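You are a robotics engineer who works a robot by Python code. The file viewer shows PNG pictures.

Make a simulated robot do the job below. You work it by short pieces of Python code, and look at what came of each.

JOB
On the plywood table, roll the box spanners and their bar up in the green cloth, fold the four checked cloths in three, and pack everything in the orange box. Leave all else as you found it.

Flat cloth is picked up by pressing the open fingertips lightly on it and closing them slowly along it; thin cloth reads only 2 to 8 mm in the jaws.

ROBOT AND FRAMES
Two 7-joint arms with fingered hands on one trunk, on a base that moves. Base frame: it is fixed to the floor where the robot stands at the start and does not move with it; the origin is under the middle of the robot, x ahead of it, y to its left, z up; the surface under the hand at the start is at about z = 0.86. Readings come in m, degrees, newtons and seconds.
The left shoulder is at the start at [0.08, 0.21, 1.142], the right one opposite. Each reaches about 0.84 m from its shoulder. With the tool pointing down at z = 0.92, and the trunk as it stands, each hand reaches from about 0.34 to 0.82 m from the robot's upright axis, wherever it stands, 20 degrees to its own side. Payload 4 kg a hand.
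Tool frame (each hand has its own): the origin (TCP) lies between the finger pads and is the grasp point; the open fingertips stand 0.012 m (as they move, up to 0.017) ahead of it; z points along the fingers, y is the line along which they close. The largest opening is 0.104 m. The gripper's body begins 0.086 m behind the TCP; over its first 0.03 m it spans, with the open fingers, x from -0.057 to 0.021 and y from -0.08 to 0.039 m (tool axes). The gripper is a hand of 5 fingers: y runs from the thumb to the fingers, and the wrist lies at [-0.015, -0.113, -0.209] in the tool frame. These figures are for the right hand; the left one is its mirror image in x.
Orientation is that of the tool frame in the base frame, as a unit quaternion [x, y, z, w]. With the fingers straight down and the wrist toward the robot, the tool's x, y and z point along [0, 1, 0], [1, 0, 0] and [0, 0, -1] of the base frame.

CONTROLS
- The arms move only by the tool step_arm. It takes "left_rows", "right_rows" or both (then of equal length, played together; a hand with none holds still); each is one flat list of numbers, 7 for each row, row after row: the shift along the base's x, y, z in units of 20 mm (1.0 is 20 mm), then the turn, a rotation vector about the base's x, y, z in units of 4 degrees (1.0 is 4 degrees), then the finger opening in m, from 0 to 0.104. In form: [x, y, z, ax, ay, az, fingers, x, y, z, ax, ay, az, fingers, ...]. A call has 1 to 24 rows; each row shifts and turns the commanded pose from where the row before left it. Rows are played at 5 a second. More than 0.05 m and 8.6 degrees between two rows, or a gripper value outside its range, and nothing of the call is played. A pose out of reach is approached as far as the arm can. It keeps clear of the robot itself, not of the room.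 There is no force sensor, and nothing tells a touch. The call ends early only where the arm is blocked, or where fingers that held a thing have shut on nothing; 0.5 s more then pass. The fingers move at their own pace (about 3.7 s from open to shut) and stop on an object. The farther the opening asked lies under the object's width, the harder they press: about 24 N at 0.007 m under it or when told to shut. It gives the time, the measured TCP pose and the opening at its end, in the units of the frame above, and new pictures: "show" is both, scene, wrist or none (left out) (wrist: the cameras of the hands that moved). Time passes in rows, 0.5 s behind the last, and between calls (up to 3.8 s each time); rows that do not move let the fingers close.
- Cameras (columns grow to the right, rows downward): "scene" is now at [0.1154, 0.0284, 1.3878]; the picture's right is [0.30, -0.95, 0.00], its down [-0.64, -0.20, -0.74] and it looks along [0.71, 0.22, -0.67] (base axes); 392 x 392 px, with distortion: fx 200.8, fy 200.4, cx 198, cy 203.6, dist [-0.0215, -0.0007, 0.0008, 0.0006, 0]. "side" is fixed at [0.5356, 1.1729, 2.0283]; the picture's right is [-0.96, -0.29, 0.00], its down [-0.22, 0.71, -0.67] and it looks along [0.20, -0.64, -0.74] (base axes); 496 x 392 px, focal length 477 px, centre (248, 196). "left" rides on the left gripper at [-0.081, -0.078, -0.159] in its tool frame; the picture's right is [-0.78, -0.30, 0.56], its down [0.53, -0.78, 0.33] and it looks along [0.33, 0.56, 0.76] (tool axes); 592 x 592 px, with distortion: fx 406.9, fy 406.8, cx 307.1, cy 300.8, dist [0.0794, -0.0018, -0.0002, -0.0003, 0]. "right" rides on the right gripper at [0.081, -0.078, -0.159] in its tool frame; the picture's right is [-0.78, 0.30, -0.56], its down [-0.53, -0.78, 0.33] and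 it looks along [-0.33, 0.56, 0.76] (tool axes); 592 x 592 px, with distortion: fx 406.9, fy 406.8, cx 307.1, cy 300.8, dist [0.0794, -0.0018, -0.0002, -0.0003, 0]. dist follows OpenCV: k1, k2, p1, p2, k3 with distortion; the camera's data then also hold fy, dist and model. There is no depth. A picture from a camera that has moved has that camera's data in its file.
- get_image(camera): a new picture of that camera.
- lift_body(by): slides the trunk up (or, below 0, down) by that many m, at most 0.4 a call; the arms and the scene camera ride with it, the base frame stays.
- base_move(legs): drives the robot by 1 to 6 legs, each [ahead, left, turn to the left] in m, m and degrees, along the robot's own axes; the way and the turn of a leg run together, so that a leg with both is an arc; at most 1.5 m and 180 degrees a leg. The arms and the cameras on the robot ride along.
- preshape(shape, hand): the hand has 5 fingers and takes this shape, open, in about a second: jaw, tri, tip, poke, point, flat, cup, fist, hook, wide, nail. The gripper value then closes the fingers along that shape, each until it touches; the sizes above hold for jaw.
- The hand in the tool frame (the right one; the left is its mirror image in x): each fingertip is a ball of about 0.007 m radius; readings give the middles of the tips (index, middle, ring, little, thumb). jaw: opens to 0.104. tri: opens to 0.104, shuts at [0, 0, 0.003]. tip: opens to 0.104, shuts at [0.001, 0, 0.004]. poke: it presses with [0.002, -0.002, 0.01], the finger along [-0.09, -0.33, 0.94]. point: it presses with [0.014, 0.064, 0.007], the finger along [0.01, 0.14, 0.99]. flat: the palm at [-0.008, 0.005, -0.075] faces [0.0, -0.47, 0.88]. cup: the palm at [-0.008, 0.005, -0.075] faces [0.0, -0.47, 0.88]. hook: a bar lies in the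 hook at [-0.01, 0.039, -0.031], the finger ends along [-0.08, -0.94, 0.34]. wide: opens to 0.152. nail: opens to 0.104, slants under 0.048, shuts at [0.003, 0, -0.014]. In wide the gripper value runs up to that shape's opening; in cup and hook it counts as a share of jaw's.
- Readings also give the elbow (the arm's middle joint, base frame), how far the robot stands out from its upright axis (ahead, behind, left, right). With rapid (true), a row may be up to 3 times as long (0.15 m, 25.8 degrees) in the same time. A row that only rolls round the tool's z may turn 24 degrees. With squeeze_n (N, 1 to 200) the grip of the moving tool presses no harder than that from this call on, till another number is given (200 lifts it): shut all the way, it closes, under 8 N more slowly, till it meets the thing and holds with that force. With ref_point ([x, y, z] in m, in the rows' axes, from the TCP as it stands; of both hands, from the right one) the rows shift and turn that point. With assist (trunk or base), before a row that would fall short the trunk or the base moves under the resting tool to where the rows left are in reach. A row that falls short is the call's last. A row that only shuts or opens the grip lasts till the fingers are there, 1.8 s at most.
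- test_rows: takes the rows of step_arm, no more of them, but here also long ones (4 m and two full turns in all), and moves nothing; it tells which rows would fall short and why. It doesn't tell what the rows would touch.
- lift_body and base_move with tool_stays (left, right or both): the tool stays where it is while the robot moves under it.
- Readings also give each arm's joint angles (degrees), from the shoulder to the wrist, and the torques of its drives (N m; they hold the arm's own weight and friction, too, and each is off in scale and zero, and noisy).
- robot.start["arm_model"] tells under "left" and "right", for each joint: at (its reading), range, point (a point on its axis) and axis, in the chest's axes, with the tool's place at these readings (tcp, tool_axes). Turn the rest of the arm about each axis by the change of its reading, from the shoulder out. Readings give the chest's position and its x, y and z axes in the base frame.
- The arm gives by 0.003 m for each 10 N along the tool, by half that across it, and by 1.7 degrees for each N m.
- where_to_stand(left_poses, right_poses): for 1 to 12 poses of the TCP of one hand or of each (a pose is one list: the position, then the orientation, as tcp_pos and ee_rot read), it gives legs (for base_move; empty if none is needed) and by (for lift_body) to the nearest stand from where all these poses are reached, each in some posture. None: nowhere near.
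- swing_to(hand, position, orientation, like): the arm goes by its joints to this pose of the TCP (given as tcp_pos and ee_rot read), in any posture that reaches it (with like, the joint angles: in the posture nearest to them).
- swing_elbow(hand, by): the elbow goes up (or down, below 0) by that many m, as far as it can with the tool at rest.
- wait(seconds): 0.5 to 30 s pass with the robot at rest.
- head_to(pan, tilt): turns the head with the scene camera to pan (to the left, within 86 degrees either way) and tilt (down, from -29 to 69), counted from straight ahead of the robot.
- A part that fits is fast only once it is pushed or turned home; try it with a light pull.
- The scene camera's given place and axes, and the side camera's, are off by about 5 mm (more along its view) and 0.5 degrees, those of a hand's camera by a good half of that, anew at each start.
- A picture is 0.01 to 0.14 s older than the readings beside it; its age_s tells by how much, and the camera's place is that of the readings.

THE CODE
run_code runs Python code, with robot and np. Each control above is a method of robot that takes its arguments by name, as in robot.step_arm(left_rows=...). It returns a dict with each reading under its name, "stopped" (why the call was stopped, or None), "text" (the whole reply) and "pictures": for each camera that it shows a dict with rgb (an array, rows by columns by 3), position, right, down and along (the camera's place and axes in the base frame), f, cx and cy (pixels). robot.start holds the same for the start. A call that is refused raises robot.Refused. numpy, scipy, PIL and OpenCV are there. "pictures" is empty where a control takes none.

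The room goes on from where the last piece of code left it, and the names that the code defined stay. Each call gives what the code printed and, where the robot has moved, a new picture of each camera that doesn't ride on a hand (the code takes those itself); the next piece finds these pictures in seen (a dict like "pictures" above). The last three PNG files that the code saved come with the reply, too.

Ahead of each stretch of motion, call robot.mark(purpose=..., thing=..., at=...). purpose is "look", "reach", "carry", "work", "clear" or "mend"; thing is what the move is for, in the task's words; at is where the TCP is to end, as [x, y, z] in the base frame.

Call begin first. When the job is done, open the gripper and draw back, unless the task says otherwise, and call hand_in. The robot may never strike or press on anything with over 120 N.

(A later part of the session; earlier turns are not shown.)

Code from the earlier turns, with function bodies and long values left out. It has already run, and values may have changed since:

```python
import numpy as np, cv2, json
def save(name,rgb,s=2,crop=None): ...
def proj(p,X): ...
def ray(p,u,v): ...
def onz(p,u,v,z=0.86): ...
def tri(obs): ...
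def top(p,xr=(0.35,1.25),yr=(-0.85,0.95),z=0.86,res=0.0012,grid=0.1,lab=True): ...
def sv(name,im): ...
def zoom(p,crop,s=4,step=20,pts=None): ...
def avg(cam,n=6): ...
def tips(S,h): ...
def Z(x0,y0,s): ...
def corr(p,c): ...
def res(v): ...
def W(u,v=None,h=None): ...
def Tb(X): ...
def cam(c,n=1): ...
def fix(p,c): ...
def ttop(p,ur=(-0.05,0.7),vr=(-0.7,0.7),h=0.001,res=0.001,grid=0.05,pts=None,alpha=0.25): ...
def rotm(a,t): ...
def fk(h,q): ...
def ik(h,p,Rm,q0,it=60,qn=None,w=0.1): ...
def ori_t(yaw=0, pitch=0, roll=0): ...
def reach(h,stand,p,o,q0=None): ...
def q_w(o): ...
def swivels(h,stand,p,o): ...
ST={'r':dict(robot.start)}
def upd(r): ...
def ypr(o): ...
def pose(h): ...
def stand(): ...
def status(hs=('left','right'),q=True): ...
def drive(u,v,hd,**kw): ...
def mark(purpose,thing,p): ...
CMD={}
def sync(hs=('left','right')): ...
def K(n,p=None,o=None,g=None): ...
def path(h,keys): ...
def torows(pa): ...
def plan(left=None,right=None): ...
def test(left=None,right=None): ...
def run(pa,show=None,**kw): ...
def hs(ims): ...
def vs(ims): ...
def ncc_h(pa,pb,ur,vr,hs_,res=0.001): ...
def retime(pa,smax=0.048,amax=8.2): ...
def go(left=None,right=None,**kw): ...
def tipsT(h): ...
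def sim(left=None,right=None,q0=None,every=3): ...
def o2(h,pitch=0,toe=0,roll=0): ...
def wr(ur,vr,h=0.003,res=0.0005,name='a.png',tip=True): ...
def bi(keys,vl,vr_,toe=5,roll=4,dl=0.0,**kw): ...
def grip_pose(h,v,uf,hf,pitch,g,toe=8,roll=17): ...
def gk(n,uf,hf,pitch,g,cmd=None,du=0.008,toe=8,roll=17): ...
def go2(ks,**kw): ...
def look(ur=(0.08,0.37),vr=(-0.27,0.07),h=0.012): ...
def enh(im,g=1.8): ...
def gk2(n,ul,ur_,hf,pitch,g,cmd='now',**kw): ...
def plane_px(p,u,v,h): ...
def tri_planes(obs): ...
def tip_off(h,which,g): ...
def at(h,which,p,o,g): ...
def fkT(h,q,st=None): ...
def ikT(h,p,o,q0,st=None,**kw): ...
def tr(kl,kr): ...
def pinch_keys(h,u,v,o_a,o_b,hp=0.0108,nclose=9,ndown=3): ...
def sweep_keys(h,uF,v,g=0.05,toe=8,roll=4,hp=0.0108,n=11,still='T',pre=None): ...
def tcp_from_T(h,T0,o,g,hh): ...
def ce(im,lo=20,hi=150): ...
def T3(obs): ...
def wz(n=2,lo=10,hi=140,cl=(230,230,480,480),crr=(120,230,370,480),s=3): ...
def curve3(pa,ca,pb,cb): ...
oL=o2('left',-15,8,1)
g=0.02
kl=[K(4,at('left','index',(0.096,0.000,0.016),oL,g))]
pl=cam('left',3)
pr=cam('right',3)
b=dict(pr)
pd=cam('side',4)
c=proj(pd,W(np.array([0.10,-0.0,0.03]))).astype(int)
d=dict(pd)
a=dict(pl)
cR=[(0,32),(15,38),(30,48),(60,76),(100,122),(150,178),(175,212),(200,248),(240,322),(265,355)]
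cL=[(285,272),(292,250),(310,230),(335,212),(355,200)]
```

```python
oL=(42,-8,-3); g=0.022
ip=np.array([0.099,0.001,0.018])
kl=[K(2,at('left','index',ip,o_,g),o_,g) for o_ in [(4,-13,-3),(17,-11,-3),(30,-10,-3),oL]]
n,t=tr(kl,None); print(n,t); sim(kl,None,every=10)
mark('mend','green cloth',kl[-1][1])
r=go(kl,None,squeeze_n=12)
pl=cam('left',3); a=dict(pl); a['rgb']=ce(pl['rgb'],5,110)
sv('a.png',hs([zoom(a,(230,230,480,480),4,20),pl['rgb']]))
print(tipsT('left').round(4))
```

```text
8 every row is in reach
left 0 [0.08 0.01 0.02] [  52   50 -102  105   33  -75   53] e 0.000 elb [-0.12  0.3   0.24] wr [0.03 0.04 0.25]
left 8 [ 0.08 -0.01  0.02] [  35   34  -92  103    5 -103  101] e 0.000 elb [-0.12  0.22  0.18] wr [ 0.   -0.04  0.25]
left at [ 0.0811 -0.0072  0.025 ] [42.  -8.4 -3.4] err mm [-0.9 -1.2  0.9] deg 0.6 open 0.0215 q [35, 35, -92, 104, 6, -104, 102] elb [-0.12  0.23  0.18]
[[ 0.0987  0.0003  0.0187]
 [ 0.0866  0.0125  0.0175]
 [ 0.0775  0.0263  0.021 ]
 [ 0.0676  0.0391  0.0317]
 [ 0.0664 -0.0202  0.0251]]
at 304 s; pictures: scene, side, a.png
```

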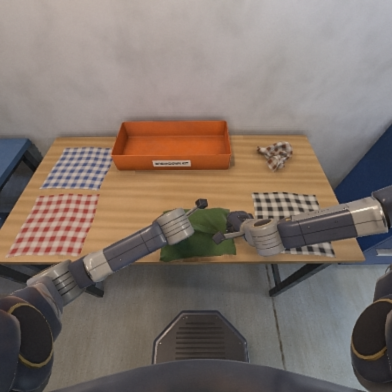

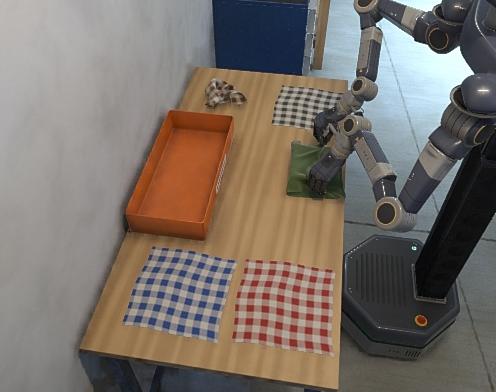

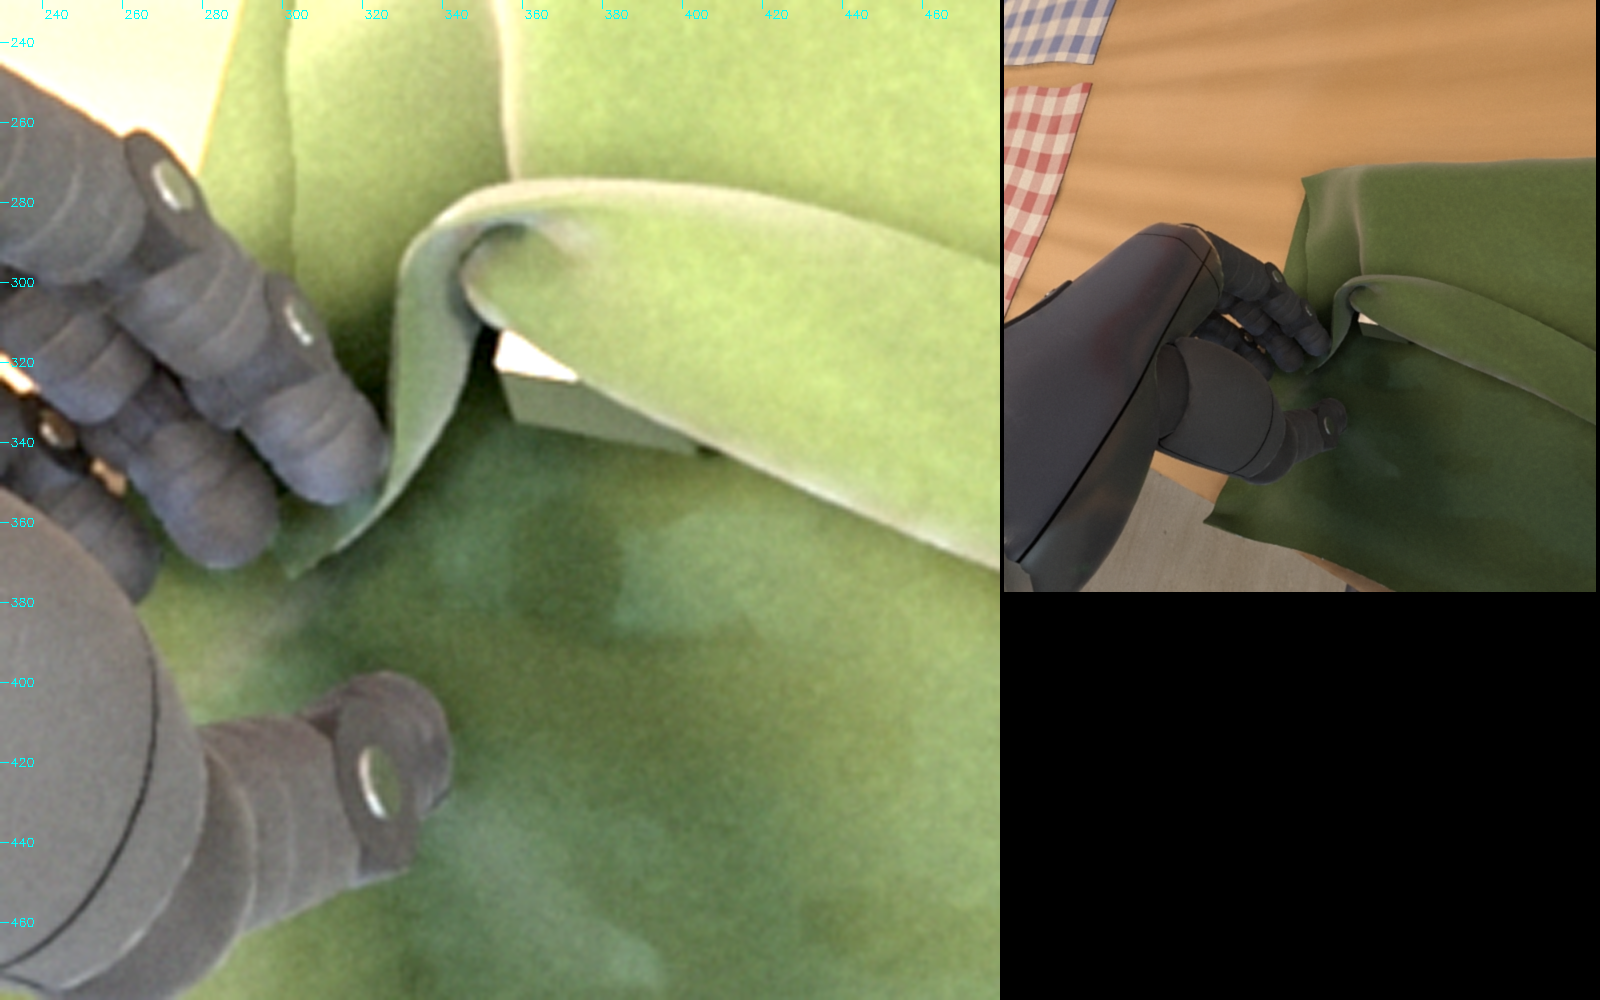

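```python
oL=(42,4,-2)
kl=[K(3,at('left','index',(0.098,-0.001,0.0140),oL,g),oL),K(6,at('left','index',(0.098,-0.001,0.0128),oL,0.002),None,(0.0,)),K(3)]
mark('mend','green cloth',kl[1][1])
r=go(kl,None,squeeze_n=6)
pl=cam('left',3); a=dict(pl); a['rgb']=ce(pl['rgb'],5,110)
sv('a.png',hs([zoom(a,(230,230,480,480),4,20),pl['rgb']]))
print(tipsT('left').round(4))
```

```text
left at [ 0.0869 -0.0038  0.0169] [41.9  3.4 -2.4] err mm [-0.9 -1.9  0.9] deg 0.7 open 0.0 q [30, 35, -98, 101, -5, -107, 108] elb [-0.1   0.22  0.18]
[[ 0.0945 -0.0053  0.0127]
 [ 0.0816  0.0055  0.0119]
 [ 0.0683  0.0169  0.0167]
 [ 0.059   0.0292  0.0269]
 [ 0.0818 -0.0069  0.0121]]
at 307 s; pictures: scene, side, a.png
```

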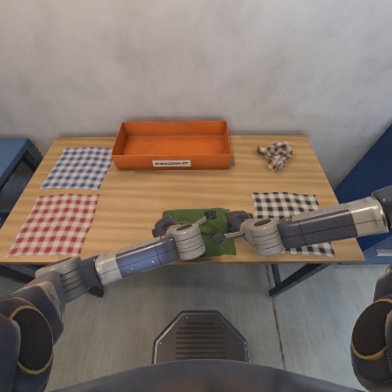

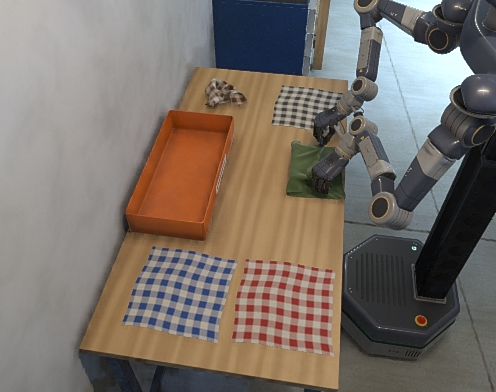

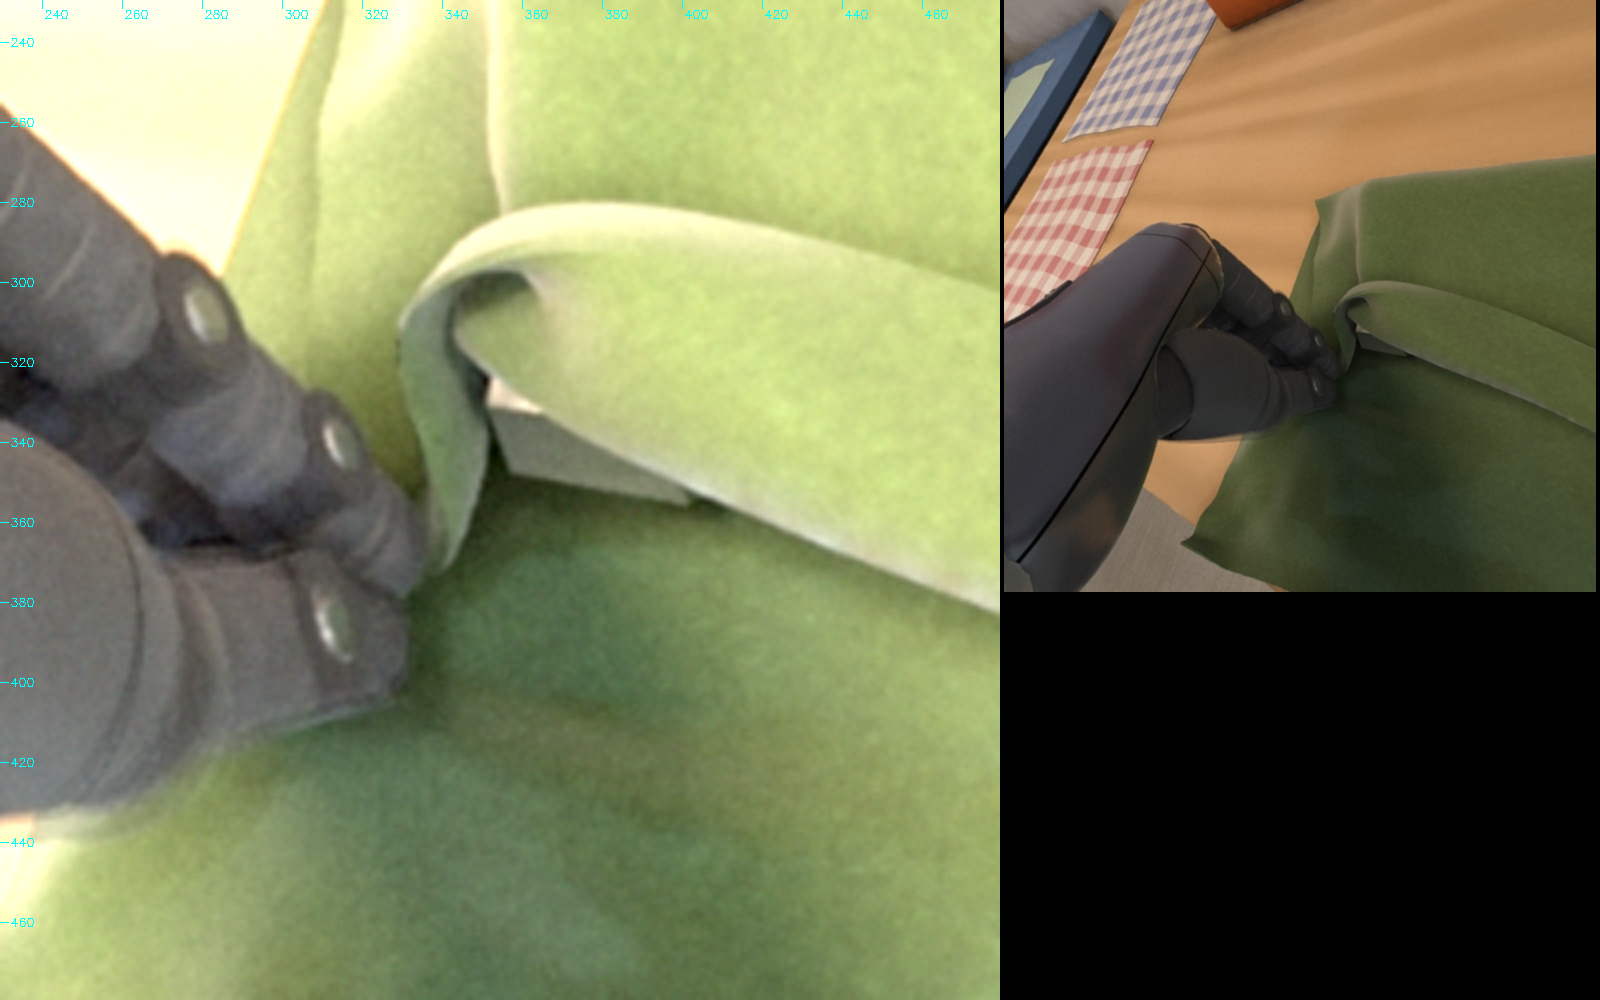

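```python
oL=(2,-2,-2)
kl=[K(1,(0.0878,-0.002,0.0146)),K(8,(0.066,0.030,0.0144),oL)]
mark('mend','green cloth',kl[1][1])
r=go(kl,None,squeeze_n=12)
pl,pr,ps,pd=look((-0.06,0.26),(-0.30,0.1),0.012)
a=dict(pl); a['rgb']=ce(pl['rgb'],5,110)
sv('c.png',zoom(a,(230,200,520,480),3,20))
print(tipsT('left').round(4))
```

```text
left at [0.0649 0.0287 0.0152] [ 1.9 -2.6 -2.3] err mm [-1.1 -1.3  0.8] deg 0.6 open 0.0 q [57, 56, -123, 115, 10, -71, 83] elb [-0.12  0.34  0.27]
[[0.0676 0.0211 0.0114]
 [0.0652 0.0407 0.0101]
 [0.064  0.0565 0.0151]
 [0.0658 0.0719 0.0251]
 [0.0632 0.0291 0.0127]]
at 311 s; pictures: scene, side, a.png, b.png, c.png
```

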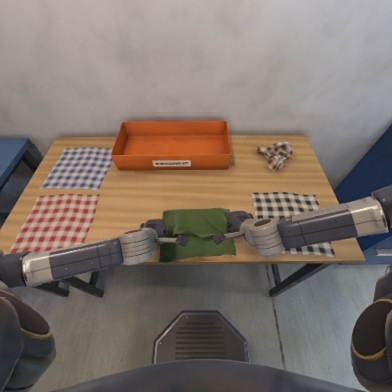

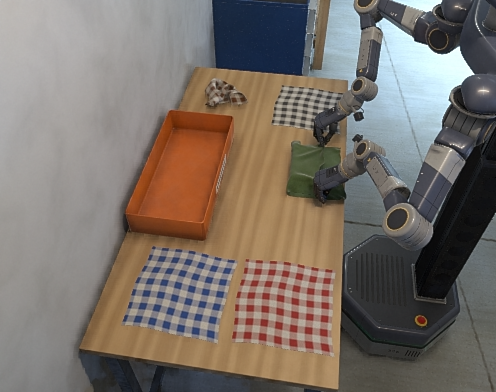

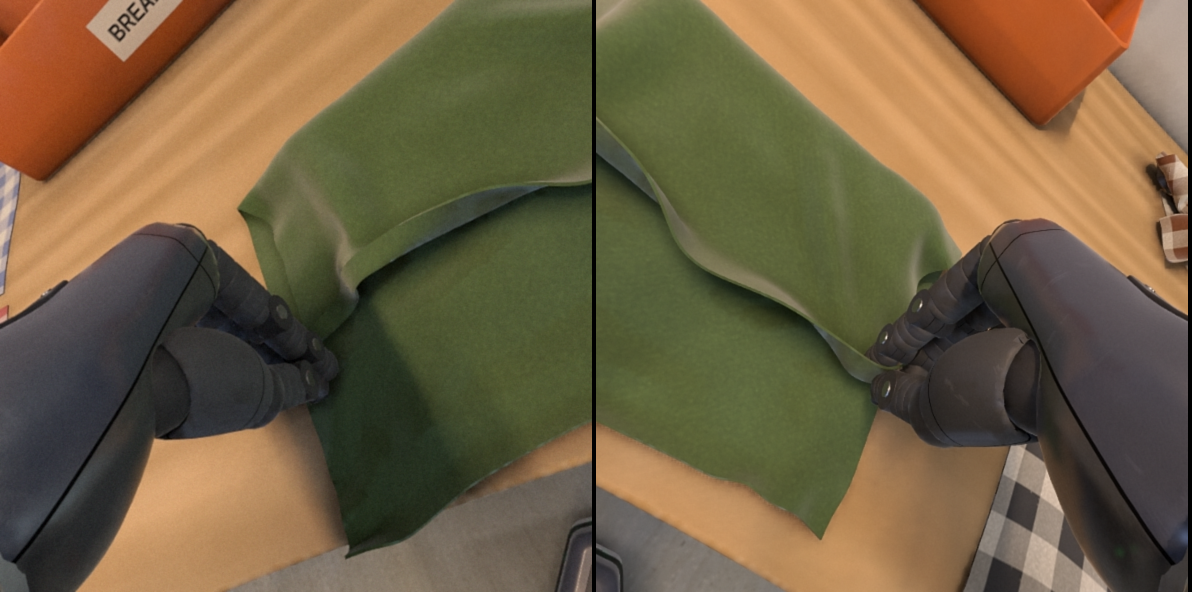

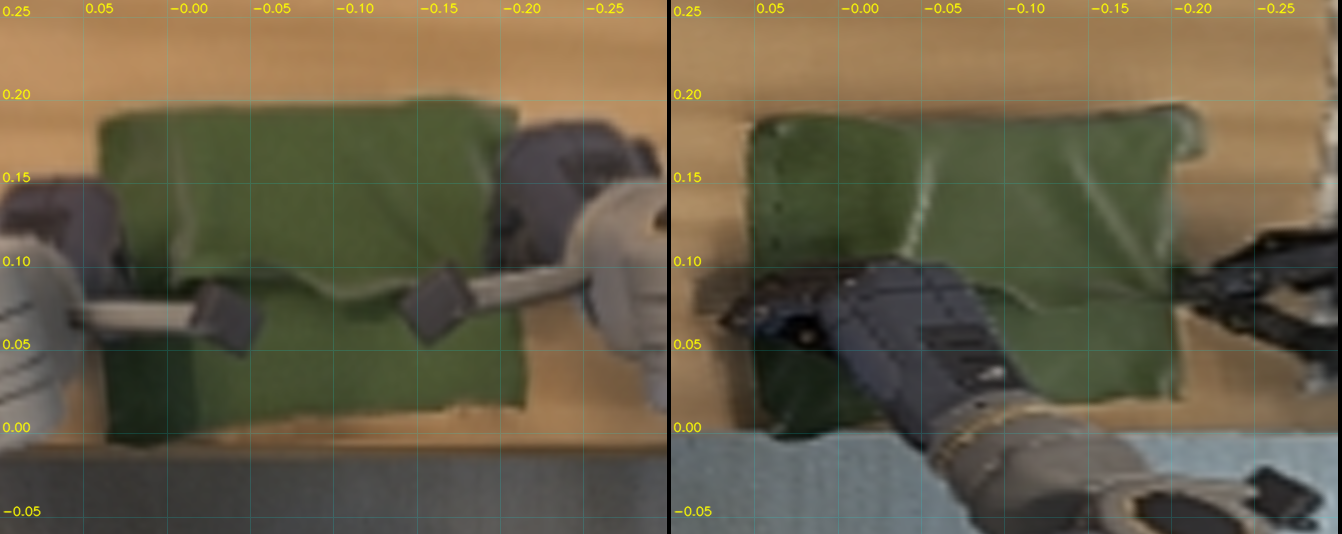

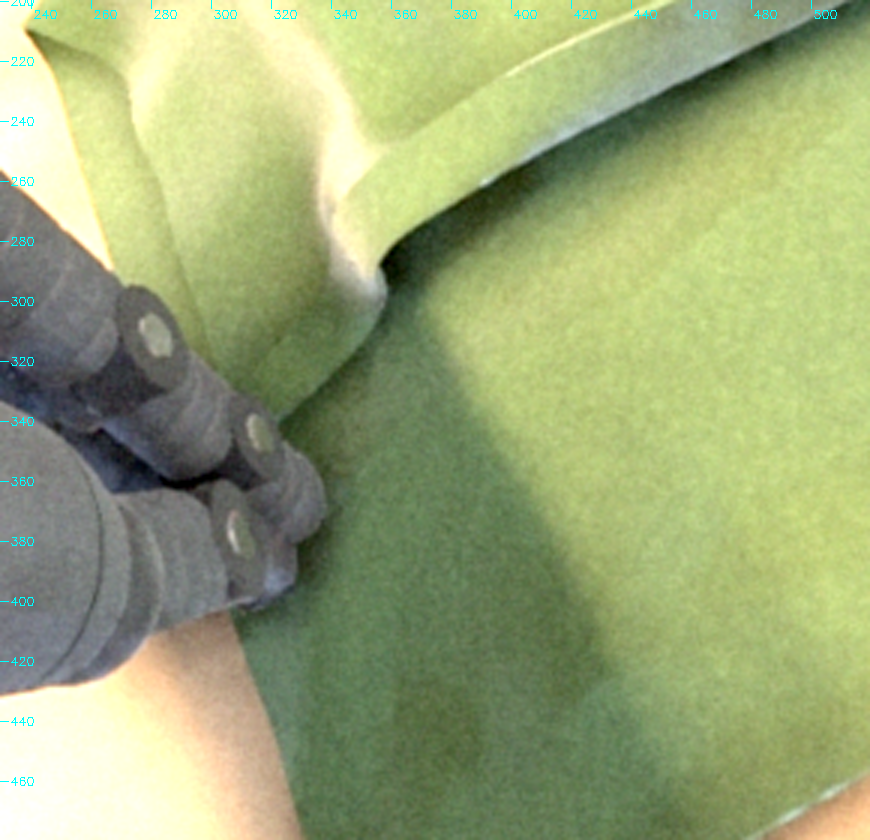

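```python
kl=[K(3,(0.066,0.030,0.035),'X'),K(9,(0.10,0.022,0.07),o2('left',15,8,2),0.06)]
kr=[K(2,(0.088,-0.201,0.022),None),K(4,None,None,0.06),K(6,(0.10,-0.196,0.07),o2('right',15,8,2))]
mark('clear','green cloth',(0.10,-0.196,0.07))
r=go(kl,kr)
pl,pr,ps,pd=look((-0.06,0.26),(-0.30,0.1),0.003)
for su in(-0.40,-0.44,-0.48):
  for lift in (0.14,0.05):
    st=(su,-0.09,0,lift); print(su,lift)
    for h,v in(('left',0.015),('right',-0.19)):
        q=ST['r'][h+'_joint angles']
        out=[]
        for p,pi in(((0.0,v,0.0),30),((-0.03,v,-0.015),40),((0.08,v,0.14),25),((0.2,v,0.12),20),((0.29,v,0.03),15)):
            q,e,_=ikT(h,p,o2(h,pi,8,2),q,st); out.append((q.round().astype(int).tolist(),round(e,3)))
        print(h,out[1],out[-1])
```

```text
left at [0.0993 0.0214 0.0706] [-8.2 14.5 -0.1] err mm [-0.7 -0.6  0.6] deg 0.5 open 0.059 q [60, 60, -126, 121, -7, -65, 84] elb [-0.12  0.35  0.29]
right at [ 0.0996 -0.1966  0.0708] [ 8.4 14.5 -0.2] err mm [-0.4 -0.6  0.8] deg 0.4 open 0.059 q [39, 78, -132, 120, -1, -71, 110] elb [-0.02 -0.5   0.38]
-0.4 0.14
left ([70, 45, -145, 102, -68, -79, 117], np.float64(0.176)) ([24, 64, -97, 57, 23, -32, 62], np.float64(0.0))
right ([62, 45, -145, 100, -63, -83, 117], np.float64(0.146)) ([22, 65, -99, 57, 24, -33, 65], np.float64(0.0))
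-0.4 0.05
left ([59, 54, -145, 119, -57, -88, 108], np.float64(0.106)) ([27, 74, -94, 68, 35, -42, 56], np.float64(0.0))
right ([50, 55, -145, 118, -52, -93, 110], np.float64(0.083)) ([26, 76, -98, 67, 35, -41, 60], np.float64(0.0))
-0.44 0.14
left ([67, 42, -145, 96, -65, -70, 115], np.float64(0.069)) ([16, 67, -97, 43, 35, -26, 55], np.float64(0.0))
right ([57, 44, -145, 96, -59, -76, 117], np.float64(0.054)) ([14, 69, -102, 42, 36, -25, 60], np.float64(0.0))
-0.44 0.05
left ([64, 51, -145, 115, -55, -75, 103], np.float64(0.024)) ([21, 73, -89, 55, 40, -38, 47], np.float64(0.0))
right ([47, 58, -145, 114, -46, -87, 112], np.float64(0.017)) ([19, 81, -105, 55, 47, -33, 58], np.float64(0.0))
-0.48 0.14
left ([65, 41, -143, 92, -64, -62, 113], np.float64(0.0)) ([5, 68, -96, 23, 59, -19, 34], np.float64(0.0))
right ([43, 51, -145, 92, -49, -78, 123], np.float64(0.003)) ([2, 73, -123, 22, 78, -14, 42], np.float64(0.0))
-0.48 0.05
left ([64, 49, -139, 111, -51, -66, 100], np.float64(0.0)) ([13, 75, -88, 39, 51, -32, 36], np.float64(0.0))
right ([37, 66, -143, 110, -36, -86, 119], np.float64(0.0)) ([9, 86, -122, 38, 74, -22, 49], np.float64(0.0))
at 314 s; pictures: scene, side, a.png, b.png
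```

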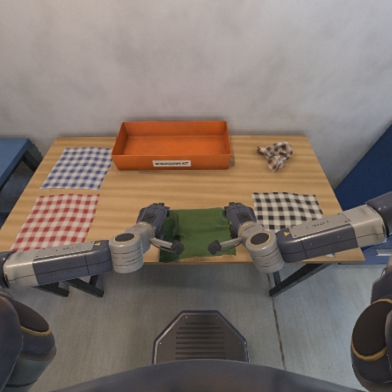

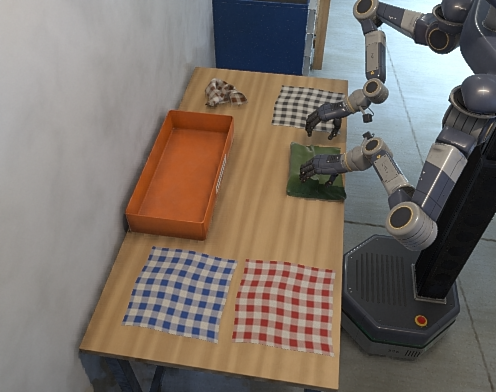

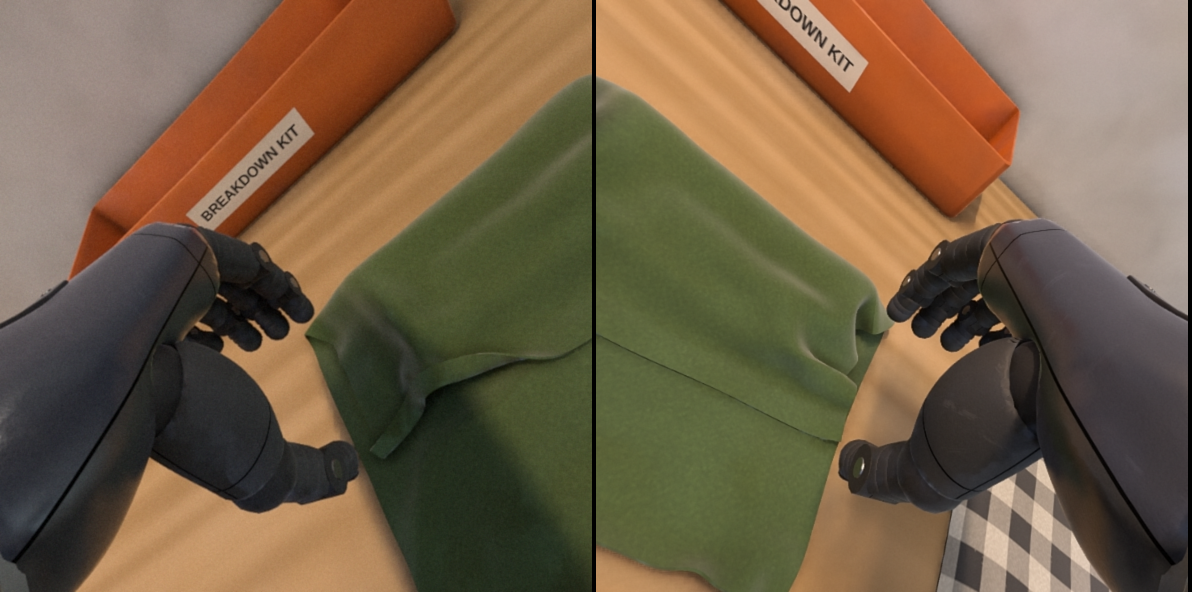

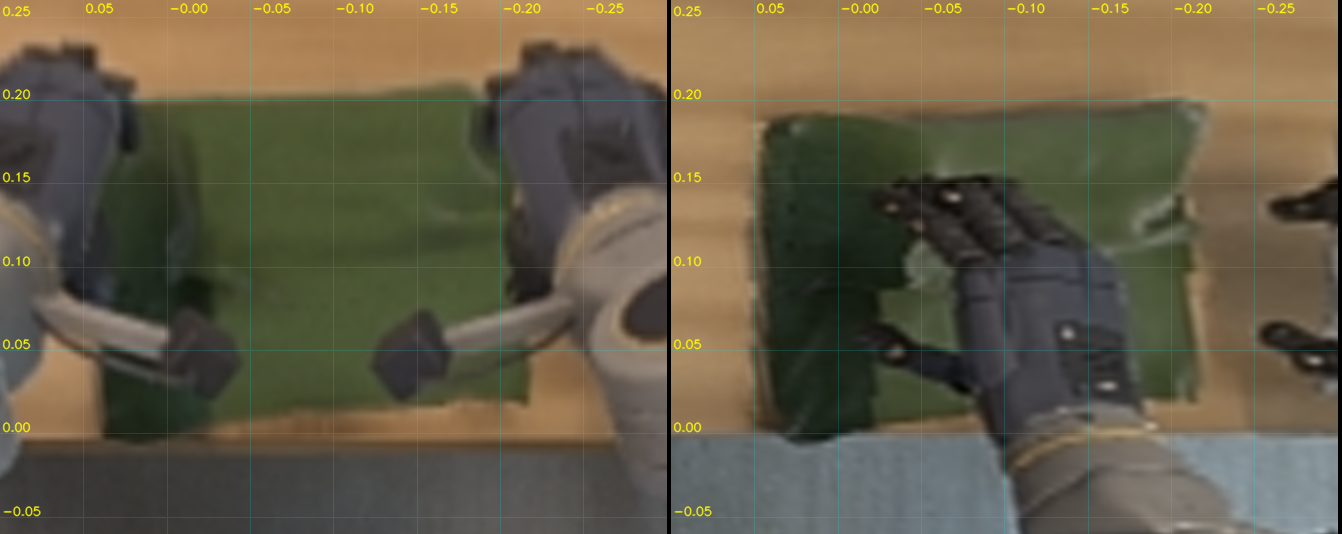

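```python
for su,lift,toe in((-0.47,0.14,18),(-0.50,0.14,12),(-0.50,0.14,18),(-0.53,0.14,12)):
    st=(su,-0.09,0,lift); print(su,lift,toe)
    for h,v in(('left',0.015),('right',-0.19)):
        q=ST['r'][h+'_joint angles']
        out=[]
        for p,pi in(((0.1+su+0.322,v,0.07),15),((0.0,v,0.03),30),((-0.005,v,-0.01),38),((-0.025,v,-0.012),40),((0.04,v,0.10),25),((0.12,v,0.15),15)):
            q,e,_=ikT(h,p,o2(h,pi,toe,2),q,st); out.append((q.round().astype(int).tolist(),round(float(e),3)))
        print(h,out[0],out[3],out[-1])
```

```text
-0.47 0.14 18
left ([57, 65, -126, 120, -4, -58, 79], 0.0) ([69, 43, -144, 95, -66, -53, 106], 0.0) ([41, 81, -103, 95, 34, -45, 61], 0.0)
right ([39, 83, -134, 119, -3, -61, 107], 0.0) ([52, 50, -145, 94, -56, -67, 113], 0.006) ([36, 93, -113, 95, 34, -39, 76], 0.0)
-0.5 0.14 12
left ([57, 61, -125, 120, -5, -64, 82], 0.0) ([63, 42, -138, 91, -62, -55, 110], 0.0) ([37, 78, -99, 88, 33, -48, 62], 0.0)
right ([39, 80, -133, 119, -2, -67, 109], 0.0) ([37, 57, -145, 90, -44, -75, 125], 0.0) ([27, 100, -123, 88, 36, -35, 91], 0.0)
-0.5 0.14 18
left ([57, 65, -126, 120, -4, -58, 79], 0.0) ([67, 42, -137, 91, -65, -48, 105], 0.0) ([37, 84, -104, 88, 39, -40, 60], 0.0)
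right ([39, 83, -134, 119, -3, -61, 107], 0.0) ([39, 57, -145, 91, -47, -70, 121], 0.0) ([26, 103, -128, 87, 36, -28, 91], 0.0)
-0.53 0.14 12
left ([57, 61, -125, 120, -5, -64, 82], 0.0) ([61, 40, -131, 87, -61, -50, 109], 0.0) ([33, 81, -100, 81, 38, -43, 60], 0.0)
right ([39, 80, -133, 119, -2, -67, 109], 0.0) ([36, 57, -141, 87, -43, -70, 125], 0.0) ([23, 101, -126, 80, 41, -30, 88], 0.0)
at 314 s; pictures: none, as the robot has not moved
```

```python
mark('reach','green cloth',(-0.088,-0.196,0.07))
r=drive(-0.51,-0.09,0); sync(); status()
CMD['left'][6]=0.06; CMD['right'][6]=0.06
g=0.068
oL=(-12,26,0); oR=(12,26,0)
kl=[K(6,at('left','F',(0.027,0.014,0.045),oL,g),oL,g)]
kr=[K(6,at('right','F',(0.050,-0.189,0.045),oR,g),oR,g)]
n,t=tr(kl,kr); print(n,t)
mark('reach','green cloth',kr[0][1])
r=go(kl,kr)
pl,pr=wr((-0.05,0.2),(-0.25,0.08),res=0.0005)
print(tipsT('left').round(4),tipsT('right').round(4))
```

```text
left [-0.0838  0.0294  0.0712] [-8.2 14.5 -0.2] open 0.059 elb [-0.31  0.36  0.29] ('q', [59.6, 60.1, -125.7, 120.7, -6.6, -65.3, 83.8], 'tq', [-0.41, 7.15, 3.98, 4.48, -0.88, 0.26, -0.09])
right [-0.0829 -0.1893  0.0706] [ 8.4 14.7 -0.3] open 0.059 elb [-0.2  -0.5   0.37] ('q', [39.0, 77.5, -132.7, 119.8, -2.0, -71.1, 110.6], 'tq', [-0.67, 9.53, 4.77, 2.86, -1.24, -0.4, -0.17])
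t 315.8 stand [-0.506 -0.088  0.1    0.143] stopped None
6 every row is in reach
left at [-0.0107  0.0224  0.0295] [-12.1  25.8   0.1] err mm [ 0.   0.3 -0.9] deg 0.2 open 0.0665 q [59, 53, -126, 102, -27, -48, 92] elb [-0.31  0.34  0.25]
right at [ 0.0124 -0.1971  0.0299] [12.3 25.8 -0.2] err mm [ 0.  -0.1 -0.5] deg 0.3 open 0.0675 q [42, 70, -133, 99, -22, -54, 115] elb [-0.22 -0.5   0.33]
[[ 0.026   0.008   0.0431]
 [ 0.0297  0.0244  0.0437]
 [ 0.0313  0.041   0.0479]
 [ 0.0282  0.0571  0.0568]
 [-0.0459  0.0294  0.0087]] [[ 0.0481 -0.1832  0.0445]
 [ 0.0532 -0.2003  0.0446]
 [ 0.054  -0.2161  0.0468]
 [ 0.054  -0.2307  0.0607]
 [-0.0233 -0.2051  0.0087]]
at 318 s; pictures: scene, side, a.png, b.png
```

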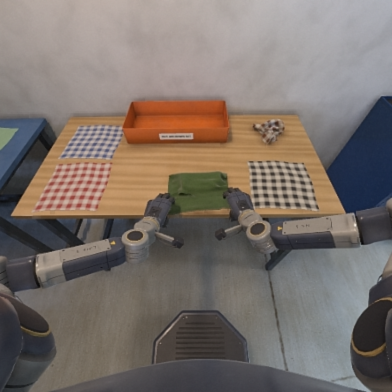

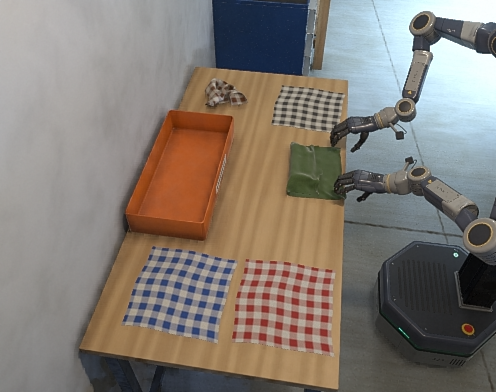

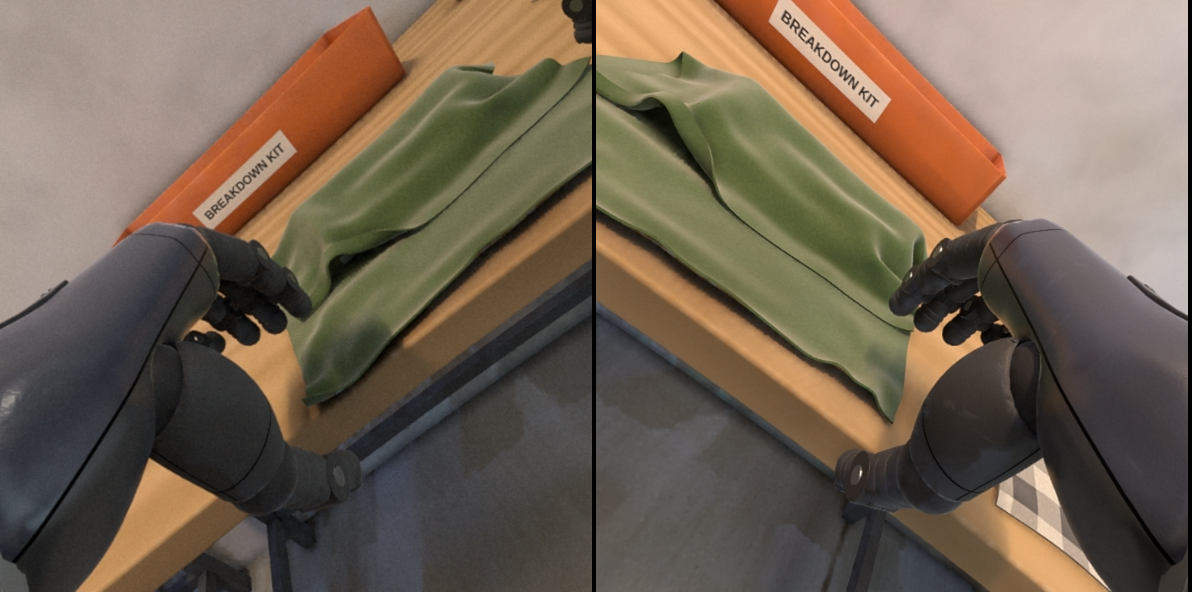

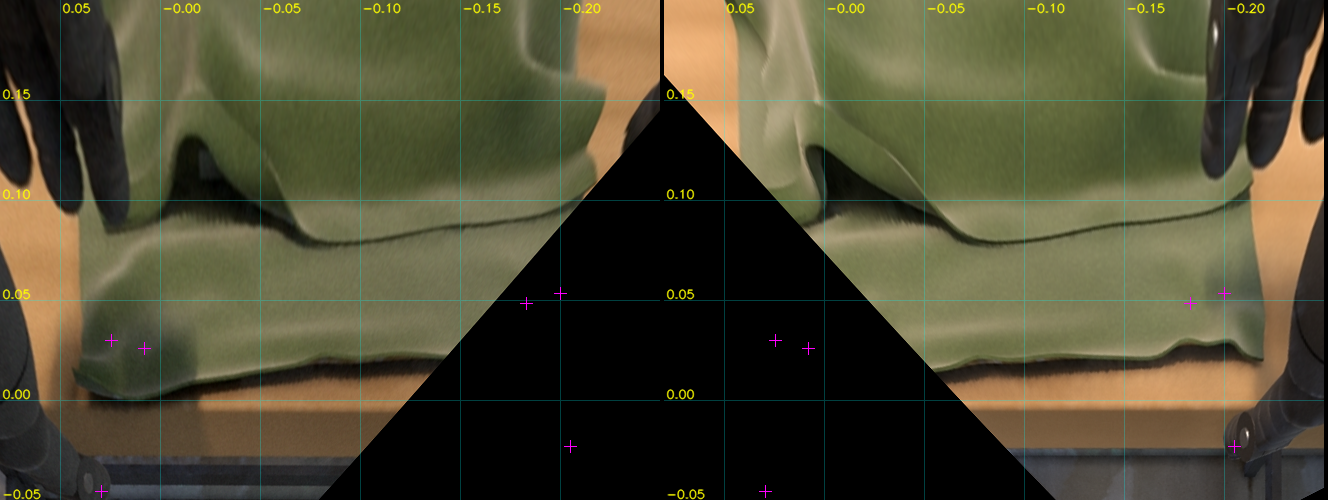

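```python
oL2=(-12,39,0); oR2=(12,39,0)
kl=[K(3,at('left','F',(0.027,0.014,0.014),oL,g)),K(1,at('left','F',(0.027,0.014,0.0092),oL,g)),K(7,at('left','F',(0.006,0.016,0.0090),oL2,g),oL2)]
kr=[K(3,at('right','F',(0.048,-0.189,0.014),oR,g)),K(1,at('right','F',(0.048,-0.189,0.0090),oR,g)),K(7,at('right','F',(0.006,-0.189,0.0088),oR2,g),oR2)]
n,t=tr(kl,kr); print(n,t)
mark('work','green cloth',kr[-1][1])
r=go(kl,kr)
pl,pr,ps,pd=look((-0.06,0.26),(-0.30,0.1),0.003)
print(tipsT('left').round(4),tipsT('right').round(4))
```

```text
11 every row is in reach
left at [-0.0272  0.023  -0.0141] [-11.9  38.8  -0.2] err mm [ 0.3 -0.1 -0.3] deg 0.3 open 0.067 q [69, 42, -138, 90, -67, -47, 118] elb [-0.36  0.32  0.21]
right at [-0.0274 -0.1963 -0.014 ] [11.9 39.4  0.3] err mm [ 0.1 -0.2  0. ] deg 0.5 open 0.067 q [51, 52, -143, 90, -56, -63, 128] elb [-0.28 -0.5   0.26]
[[ 0.0054  0.0095  0.0079]
 [ 0.009   0.026   0.0085]
 [ 0.0098  0.0428  0.0121]
 [ 0.0049  0.0593  0.0193]
 [-0.057   0.0288 -0.0424]] [[ 0.004  -0.1835  0.0092]
 [ 0.009  -0.2007  0.0095]
 [ 0.0094 -0.2165  0.0109]
 [ 0.0062 -0.2319  0.0236]
 [-0.0572 -0.2028 -0.0432]]
at 320 s; pictures: scene, side, a.png, b.png
```

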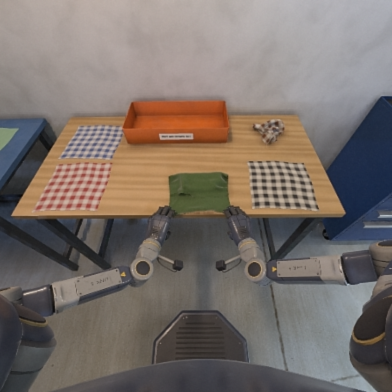

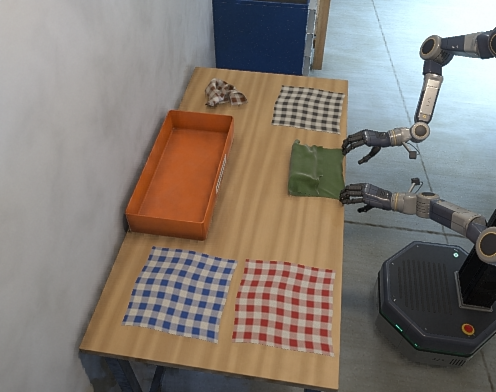

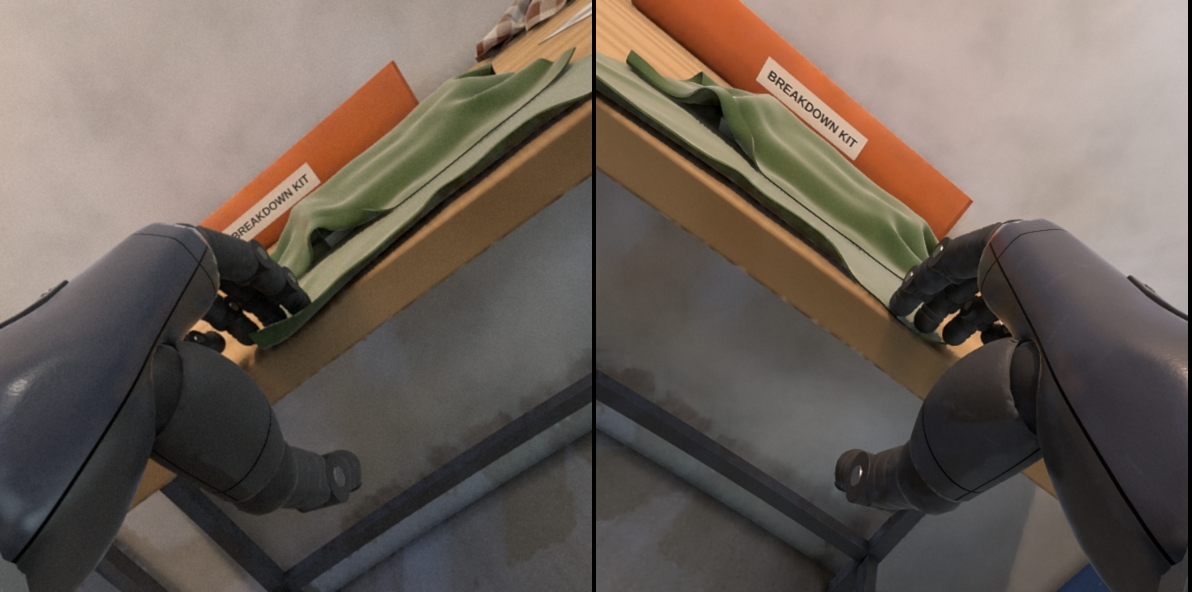

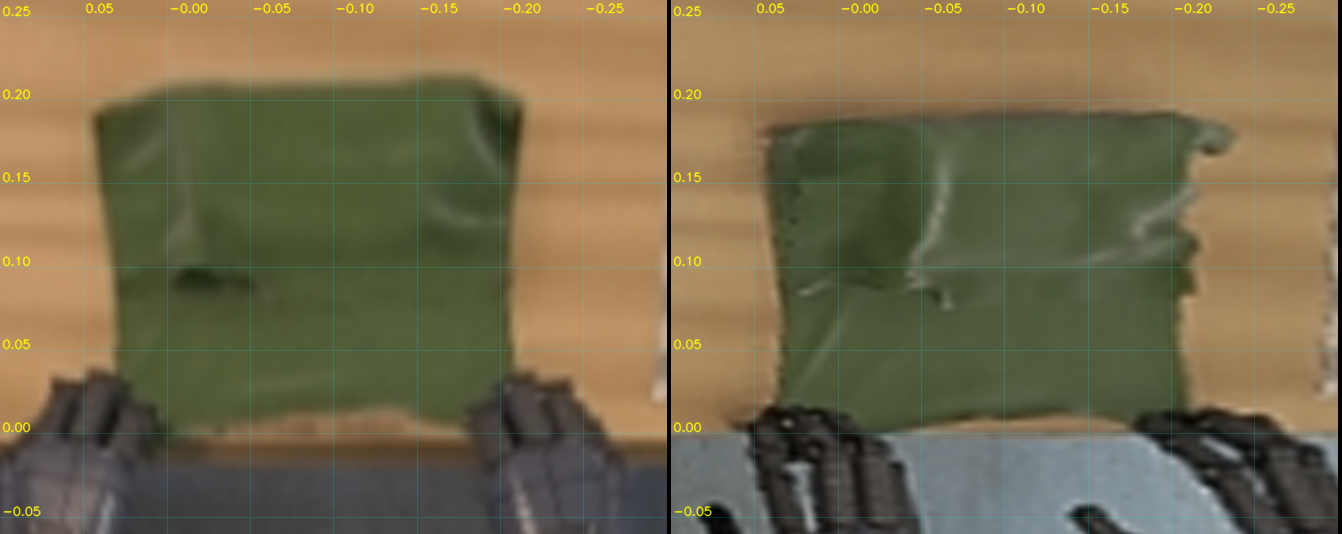

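```python
kl=[K(1,at('left','F',(0.008,0.015,0.016),oL2,g)),K(2,at('left','F',(0.022,0.012,0.016),oL2,g)),K(2,at('left','F',(0.023,0.012,0.0058),oL2,g))]
kr=[K(1,at('right','F',(0.008,-0.189,0.016),oR2,g)),K(2,at('right','F',(0.031,-0.187,0.016),oR2,g)),K(2,at('right','F',(0.032,-0.187,0.0058),oR2,g))]
mark('mend','green cloth',kr[-1][1])
r=go(kl,kr)
print(tipsT('left').round(4),tipsT('right').round(4))
pl,pr=wz(cl=(200,230,450,480),crr=(150,230,400,480),s=3)
```

```text
left at [-0.0107  0.0192 -0.015 ] [-12.1  39.4  -0. ] err mm [-0.2  0.1  2. ] deg 0.4 open 0.0678 q [66, 41, -134, 87, -68, -46, 118] elb [-0.36  0.32  0.21]
right at [-0.002  -0.1941 -0.0155] [12.1 39.5  0.3] err mm [-0.5 -0.   1.5] deg 0.6 open 0.068 q [48, 52, -139, 86, -55, -60, 128] elb [-0.27 -0.49  0.25]
[[ 0.0216  0.0061  0.008 ]
 [ 0.0257  0.0234  0.0095]
 [ 0.0261  0.039   0.0116]
 [ 0.0211  0.0555  0.0188]
 [-0.0402  0.025  -0.0437]] [[ 0.0306 -0.1809  0.0087]
 [ 0.0342 -0.1975  0.008 ]
 [ 0.0348 -0.2143  0.0095]
 [ 0.0317 -0.2296  0.0221]
 [-0.0317 -0.2007 -0.0447]]
at 322 s; pictures: scene, side, a.png, b.png
```

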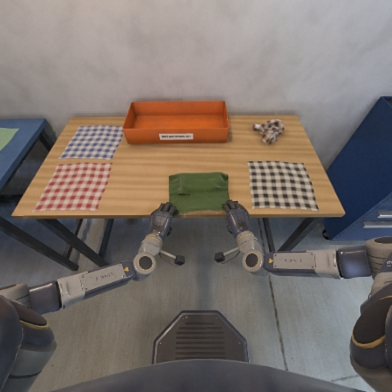

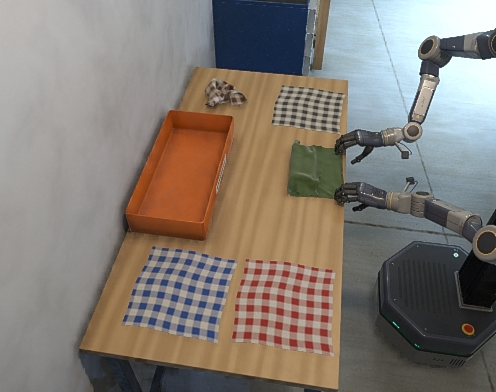

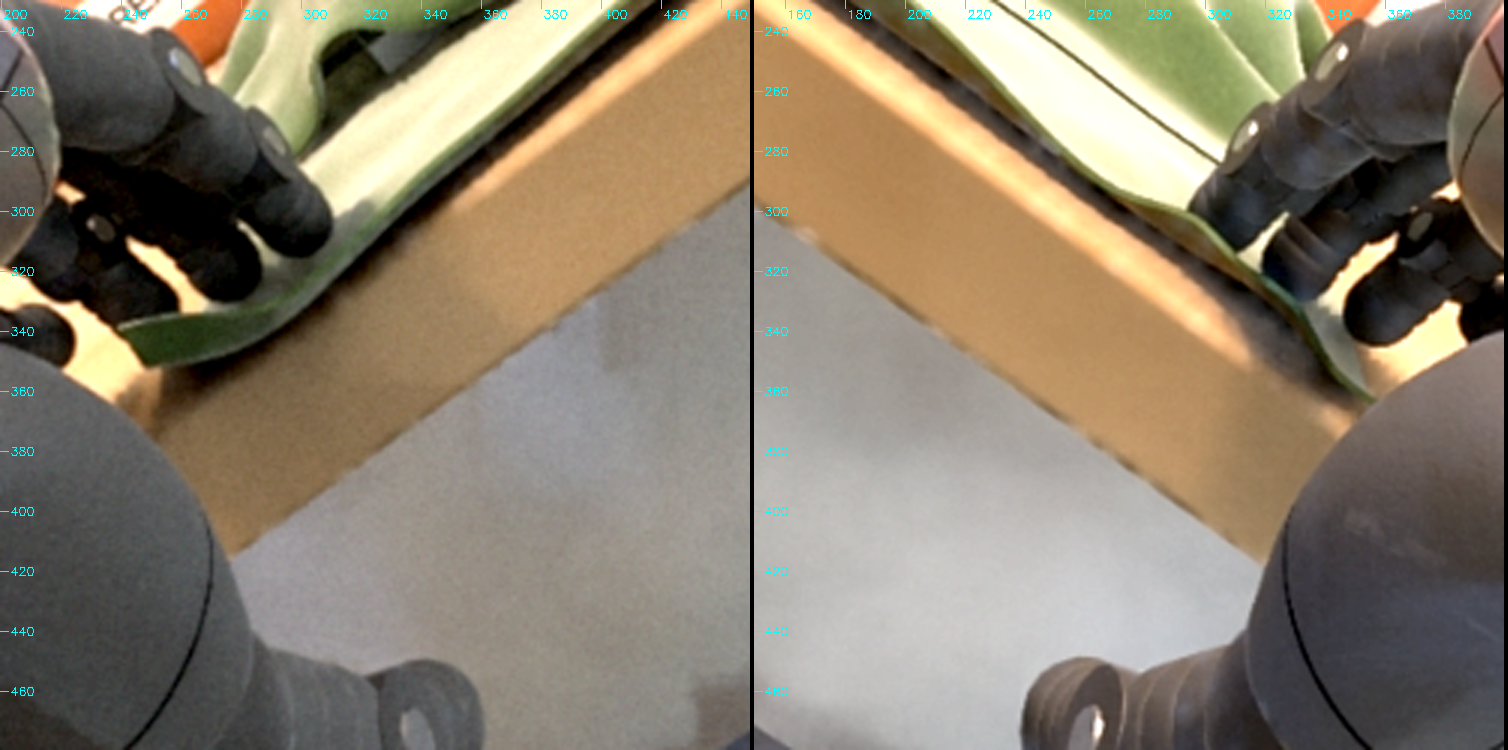

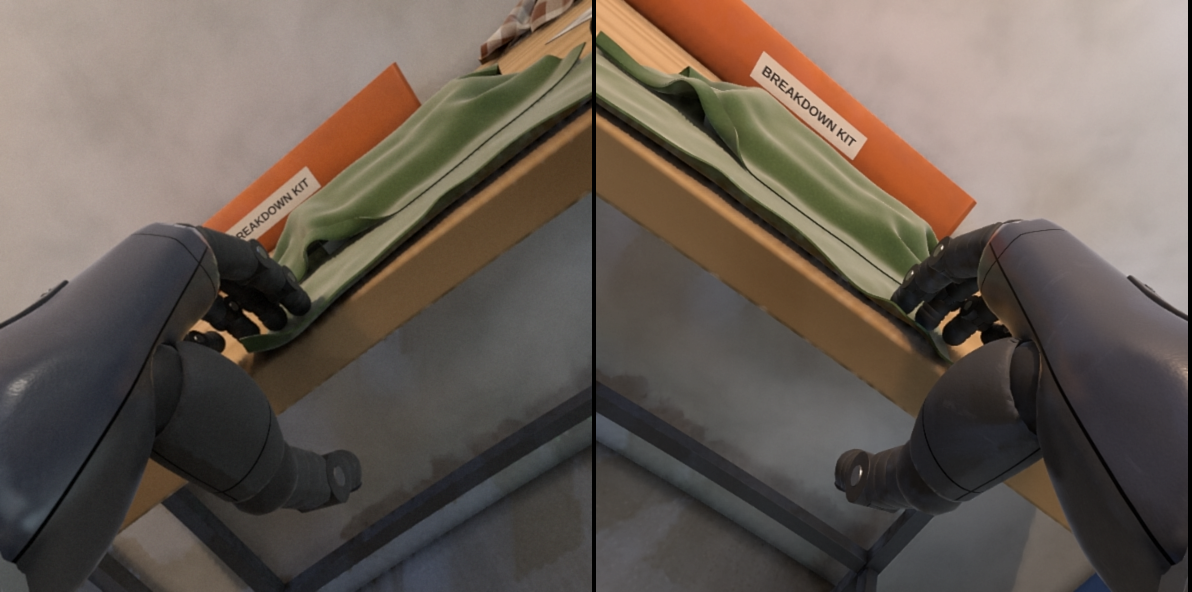

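```python
kl=[K(5,at('left','F',(0.004,0.014,0.0055),oL2,g))]
kr=[K(5,at('right','F',(0.004,-0.189,0.0052),oR2,g))]
mark('work','green cloth',kr[-1][1])
r=go(kl,kr)
print(tipsT('left').round(4),tipsT('right').round(4))
pl,pr=wz(cl=(200,230,450,480),crr=(150,230,400,480),s=3)
ps=cam('scene',3); pd=cam('side',3)
sv('c.png',hs([ttop(ps,(-0.06,0.22),(-0.3,0.1),0.005,0.0006,0.05,alpha=0.15),ttop(pd,(-0.06,0.22),(-0.3,0.1),0.005,0.0006,0.05,alpha=0.15)]))
```

```text
left at [-0.0284  0.0211 -0.0149] [-12.1  39.5  -0. ] err mm [1.1 0.  2.4] deg 0.5 open 0.0675 q [69, 41, -138, 89, -69, -48, 119] elb [-0.36  0.32  0.21]
right at [-0.0282 -0.1959 -0.0157] [12.  39.7  0.2] err mm [1.3 0.2 1.9] deg 0.8 open 0.0683 q [51, 52, -143, 89, -57, -64, 128] elb [-0.28 -0.5   0.25]
[[ 0.0042  0.0087  0.0087]
 [ 0.008   0.0253  0.0097]
 [ 0.0083  0.0409  0.0118]
 [ 0.0033  0.0574  0.0189]
 [-0.0578  0.0269 -0.0436]] [[ 0.0043 -0.1827  0.0086]
 [ 0.0072 -0.1993  0.0088]
 [ 0.0084 -0.2161  0.0094]
 [ 0.0052 -0.2314  0.0221]
 [-0.0579 -0.2024 -0.0451]]
at 323 s; pictures: scene, side, a.png, b.png, c.png
```

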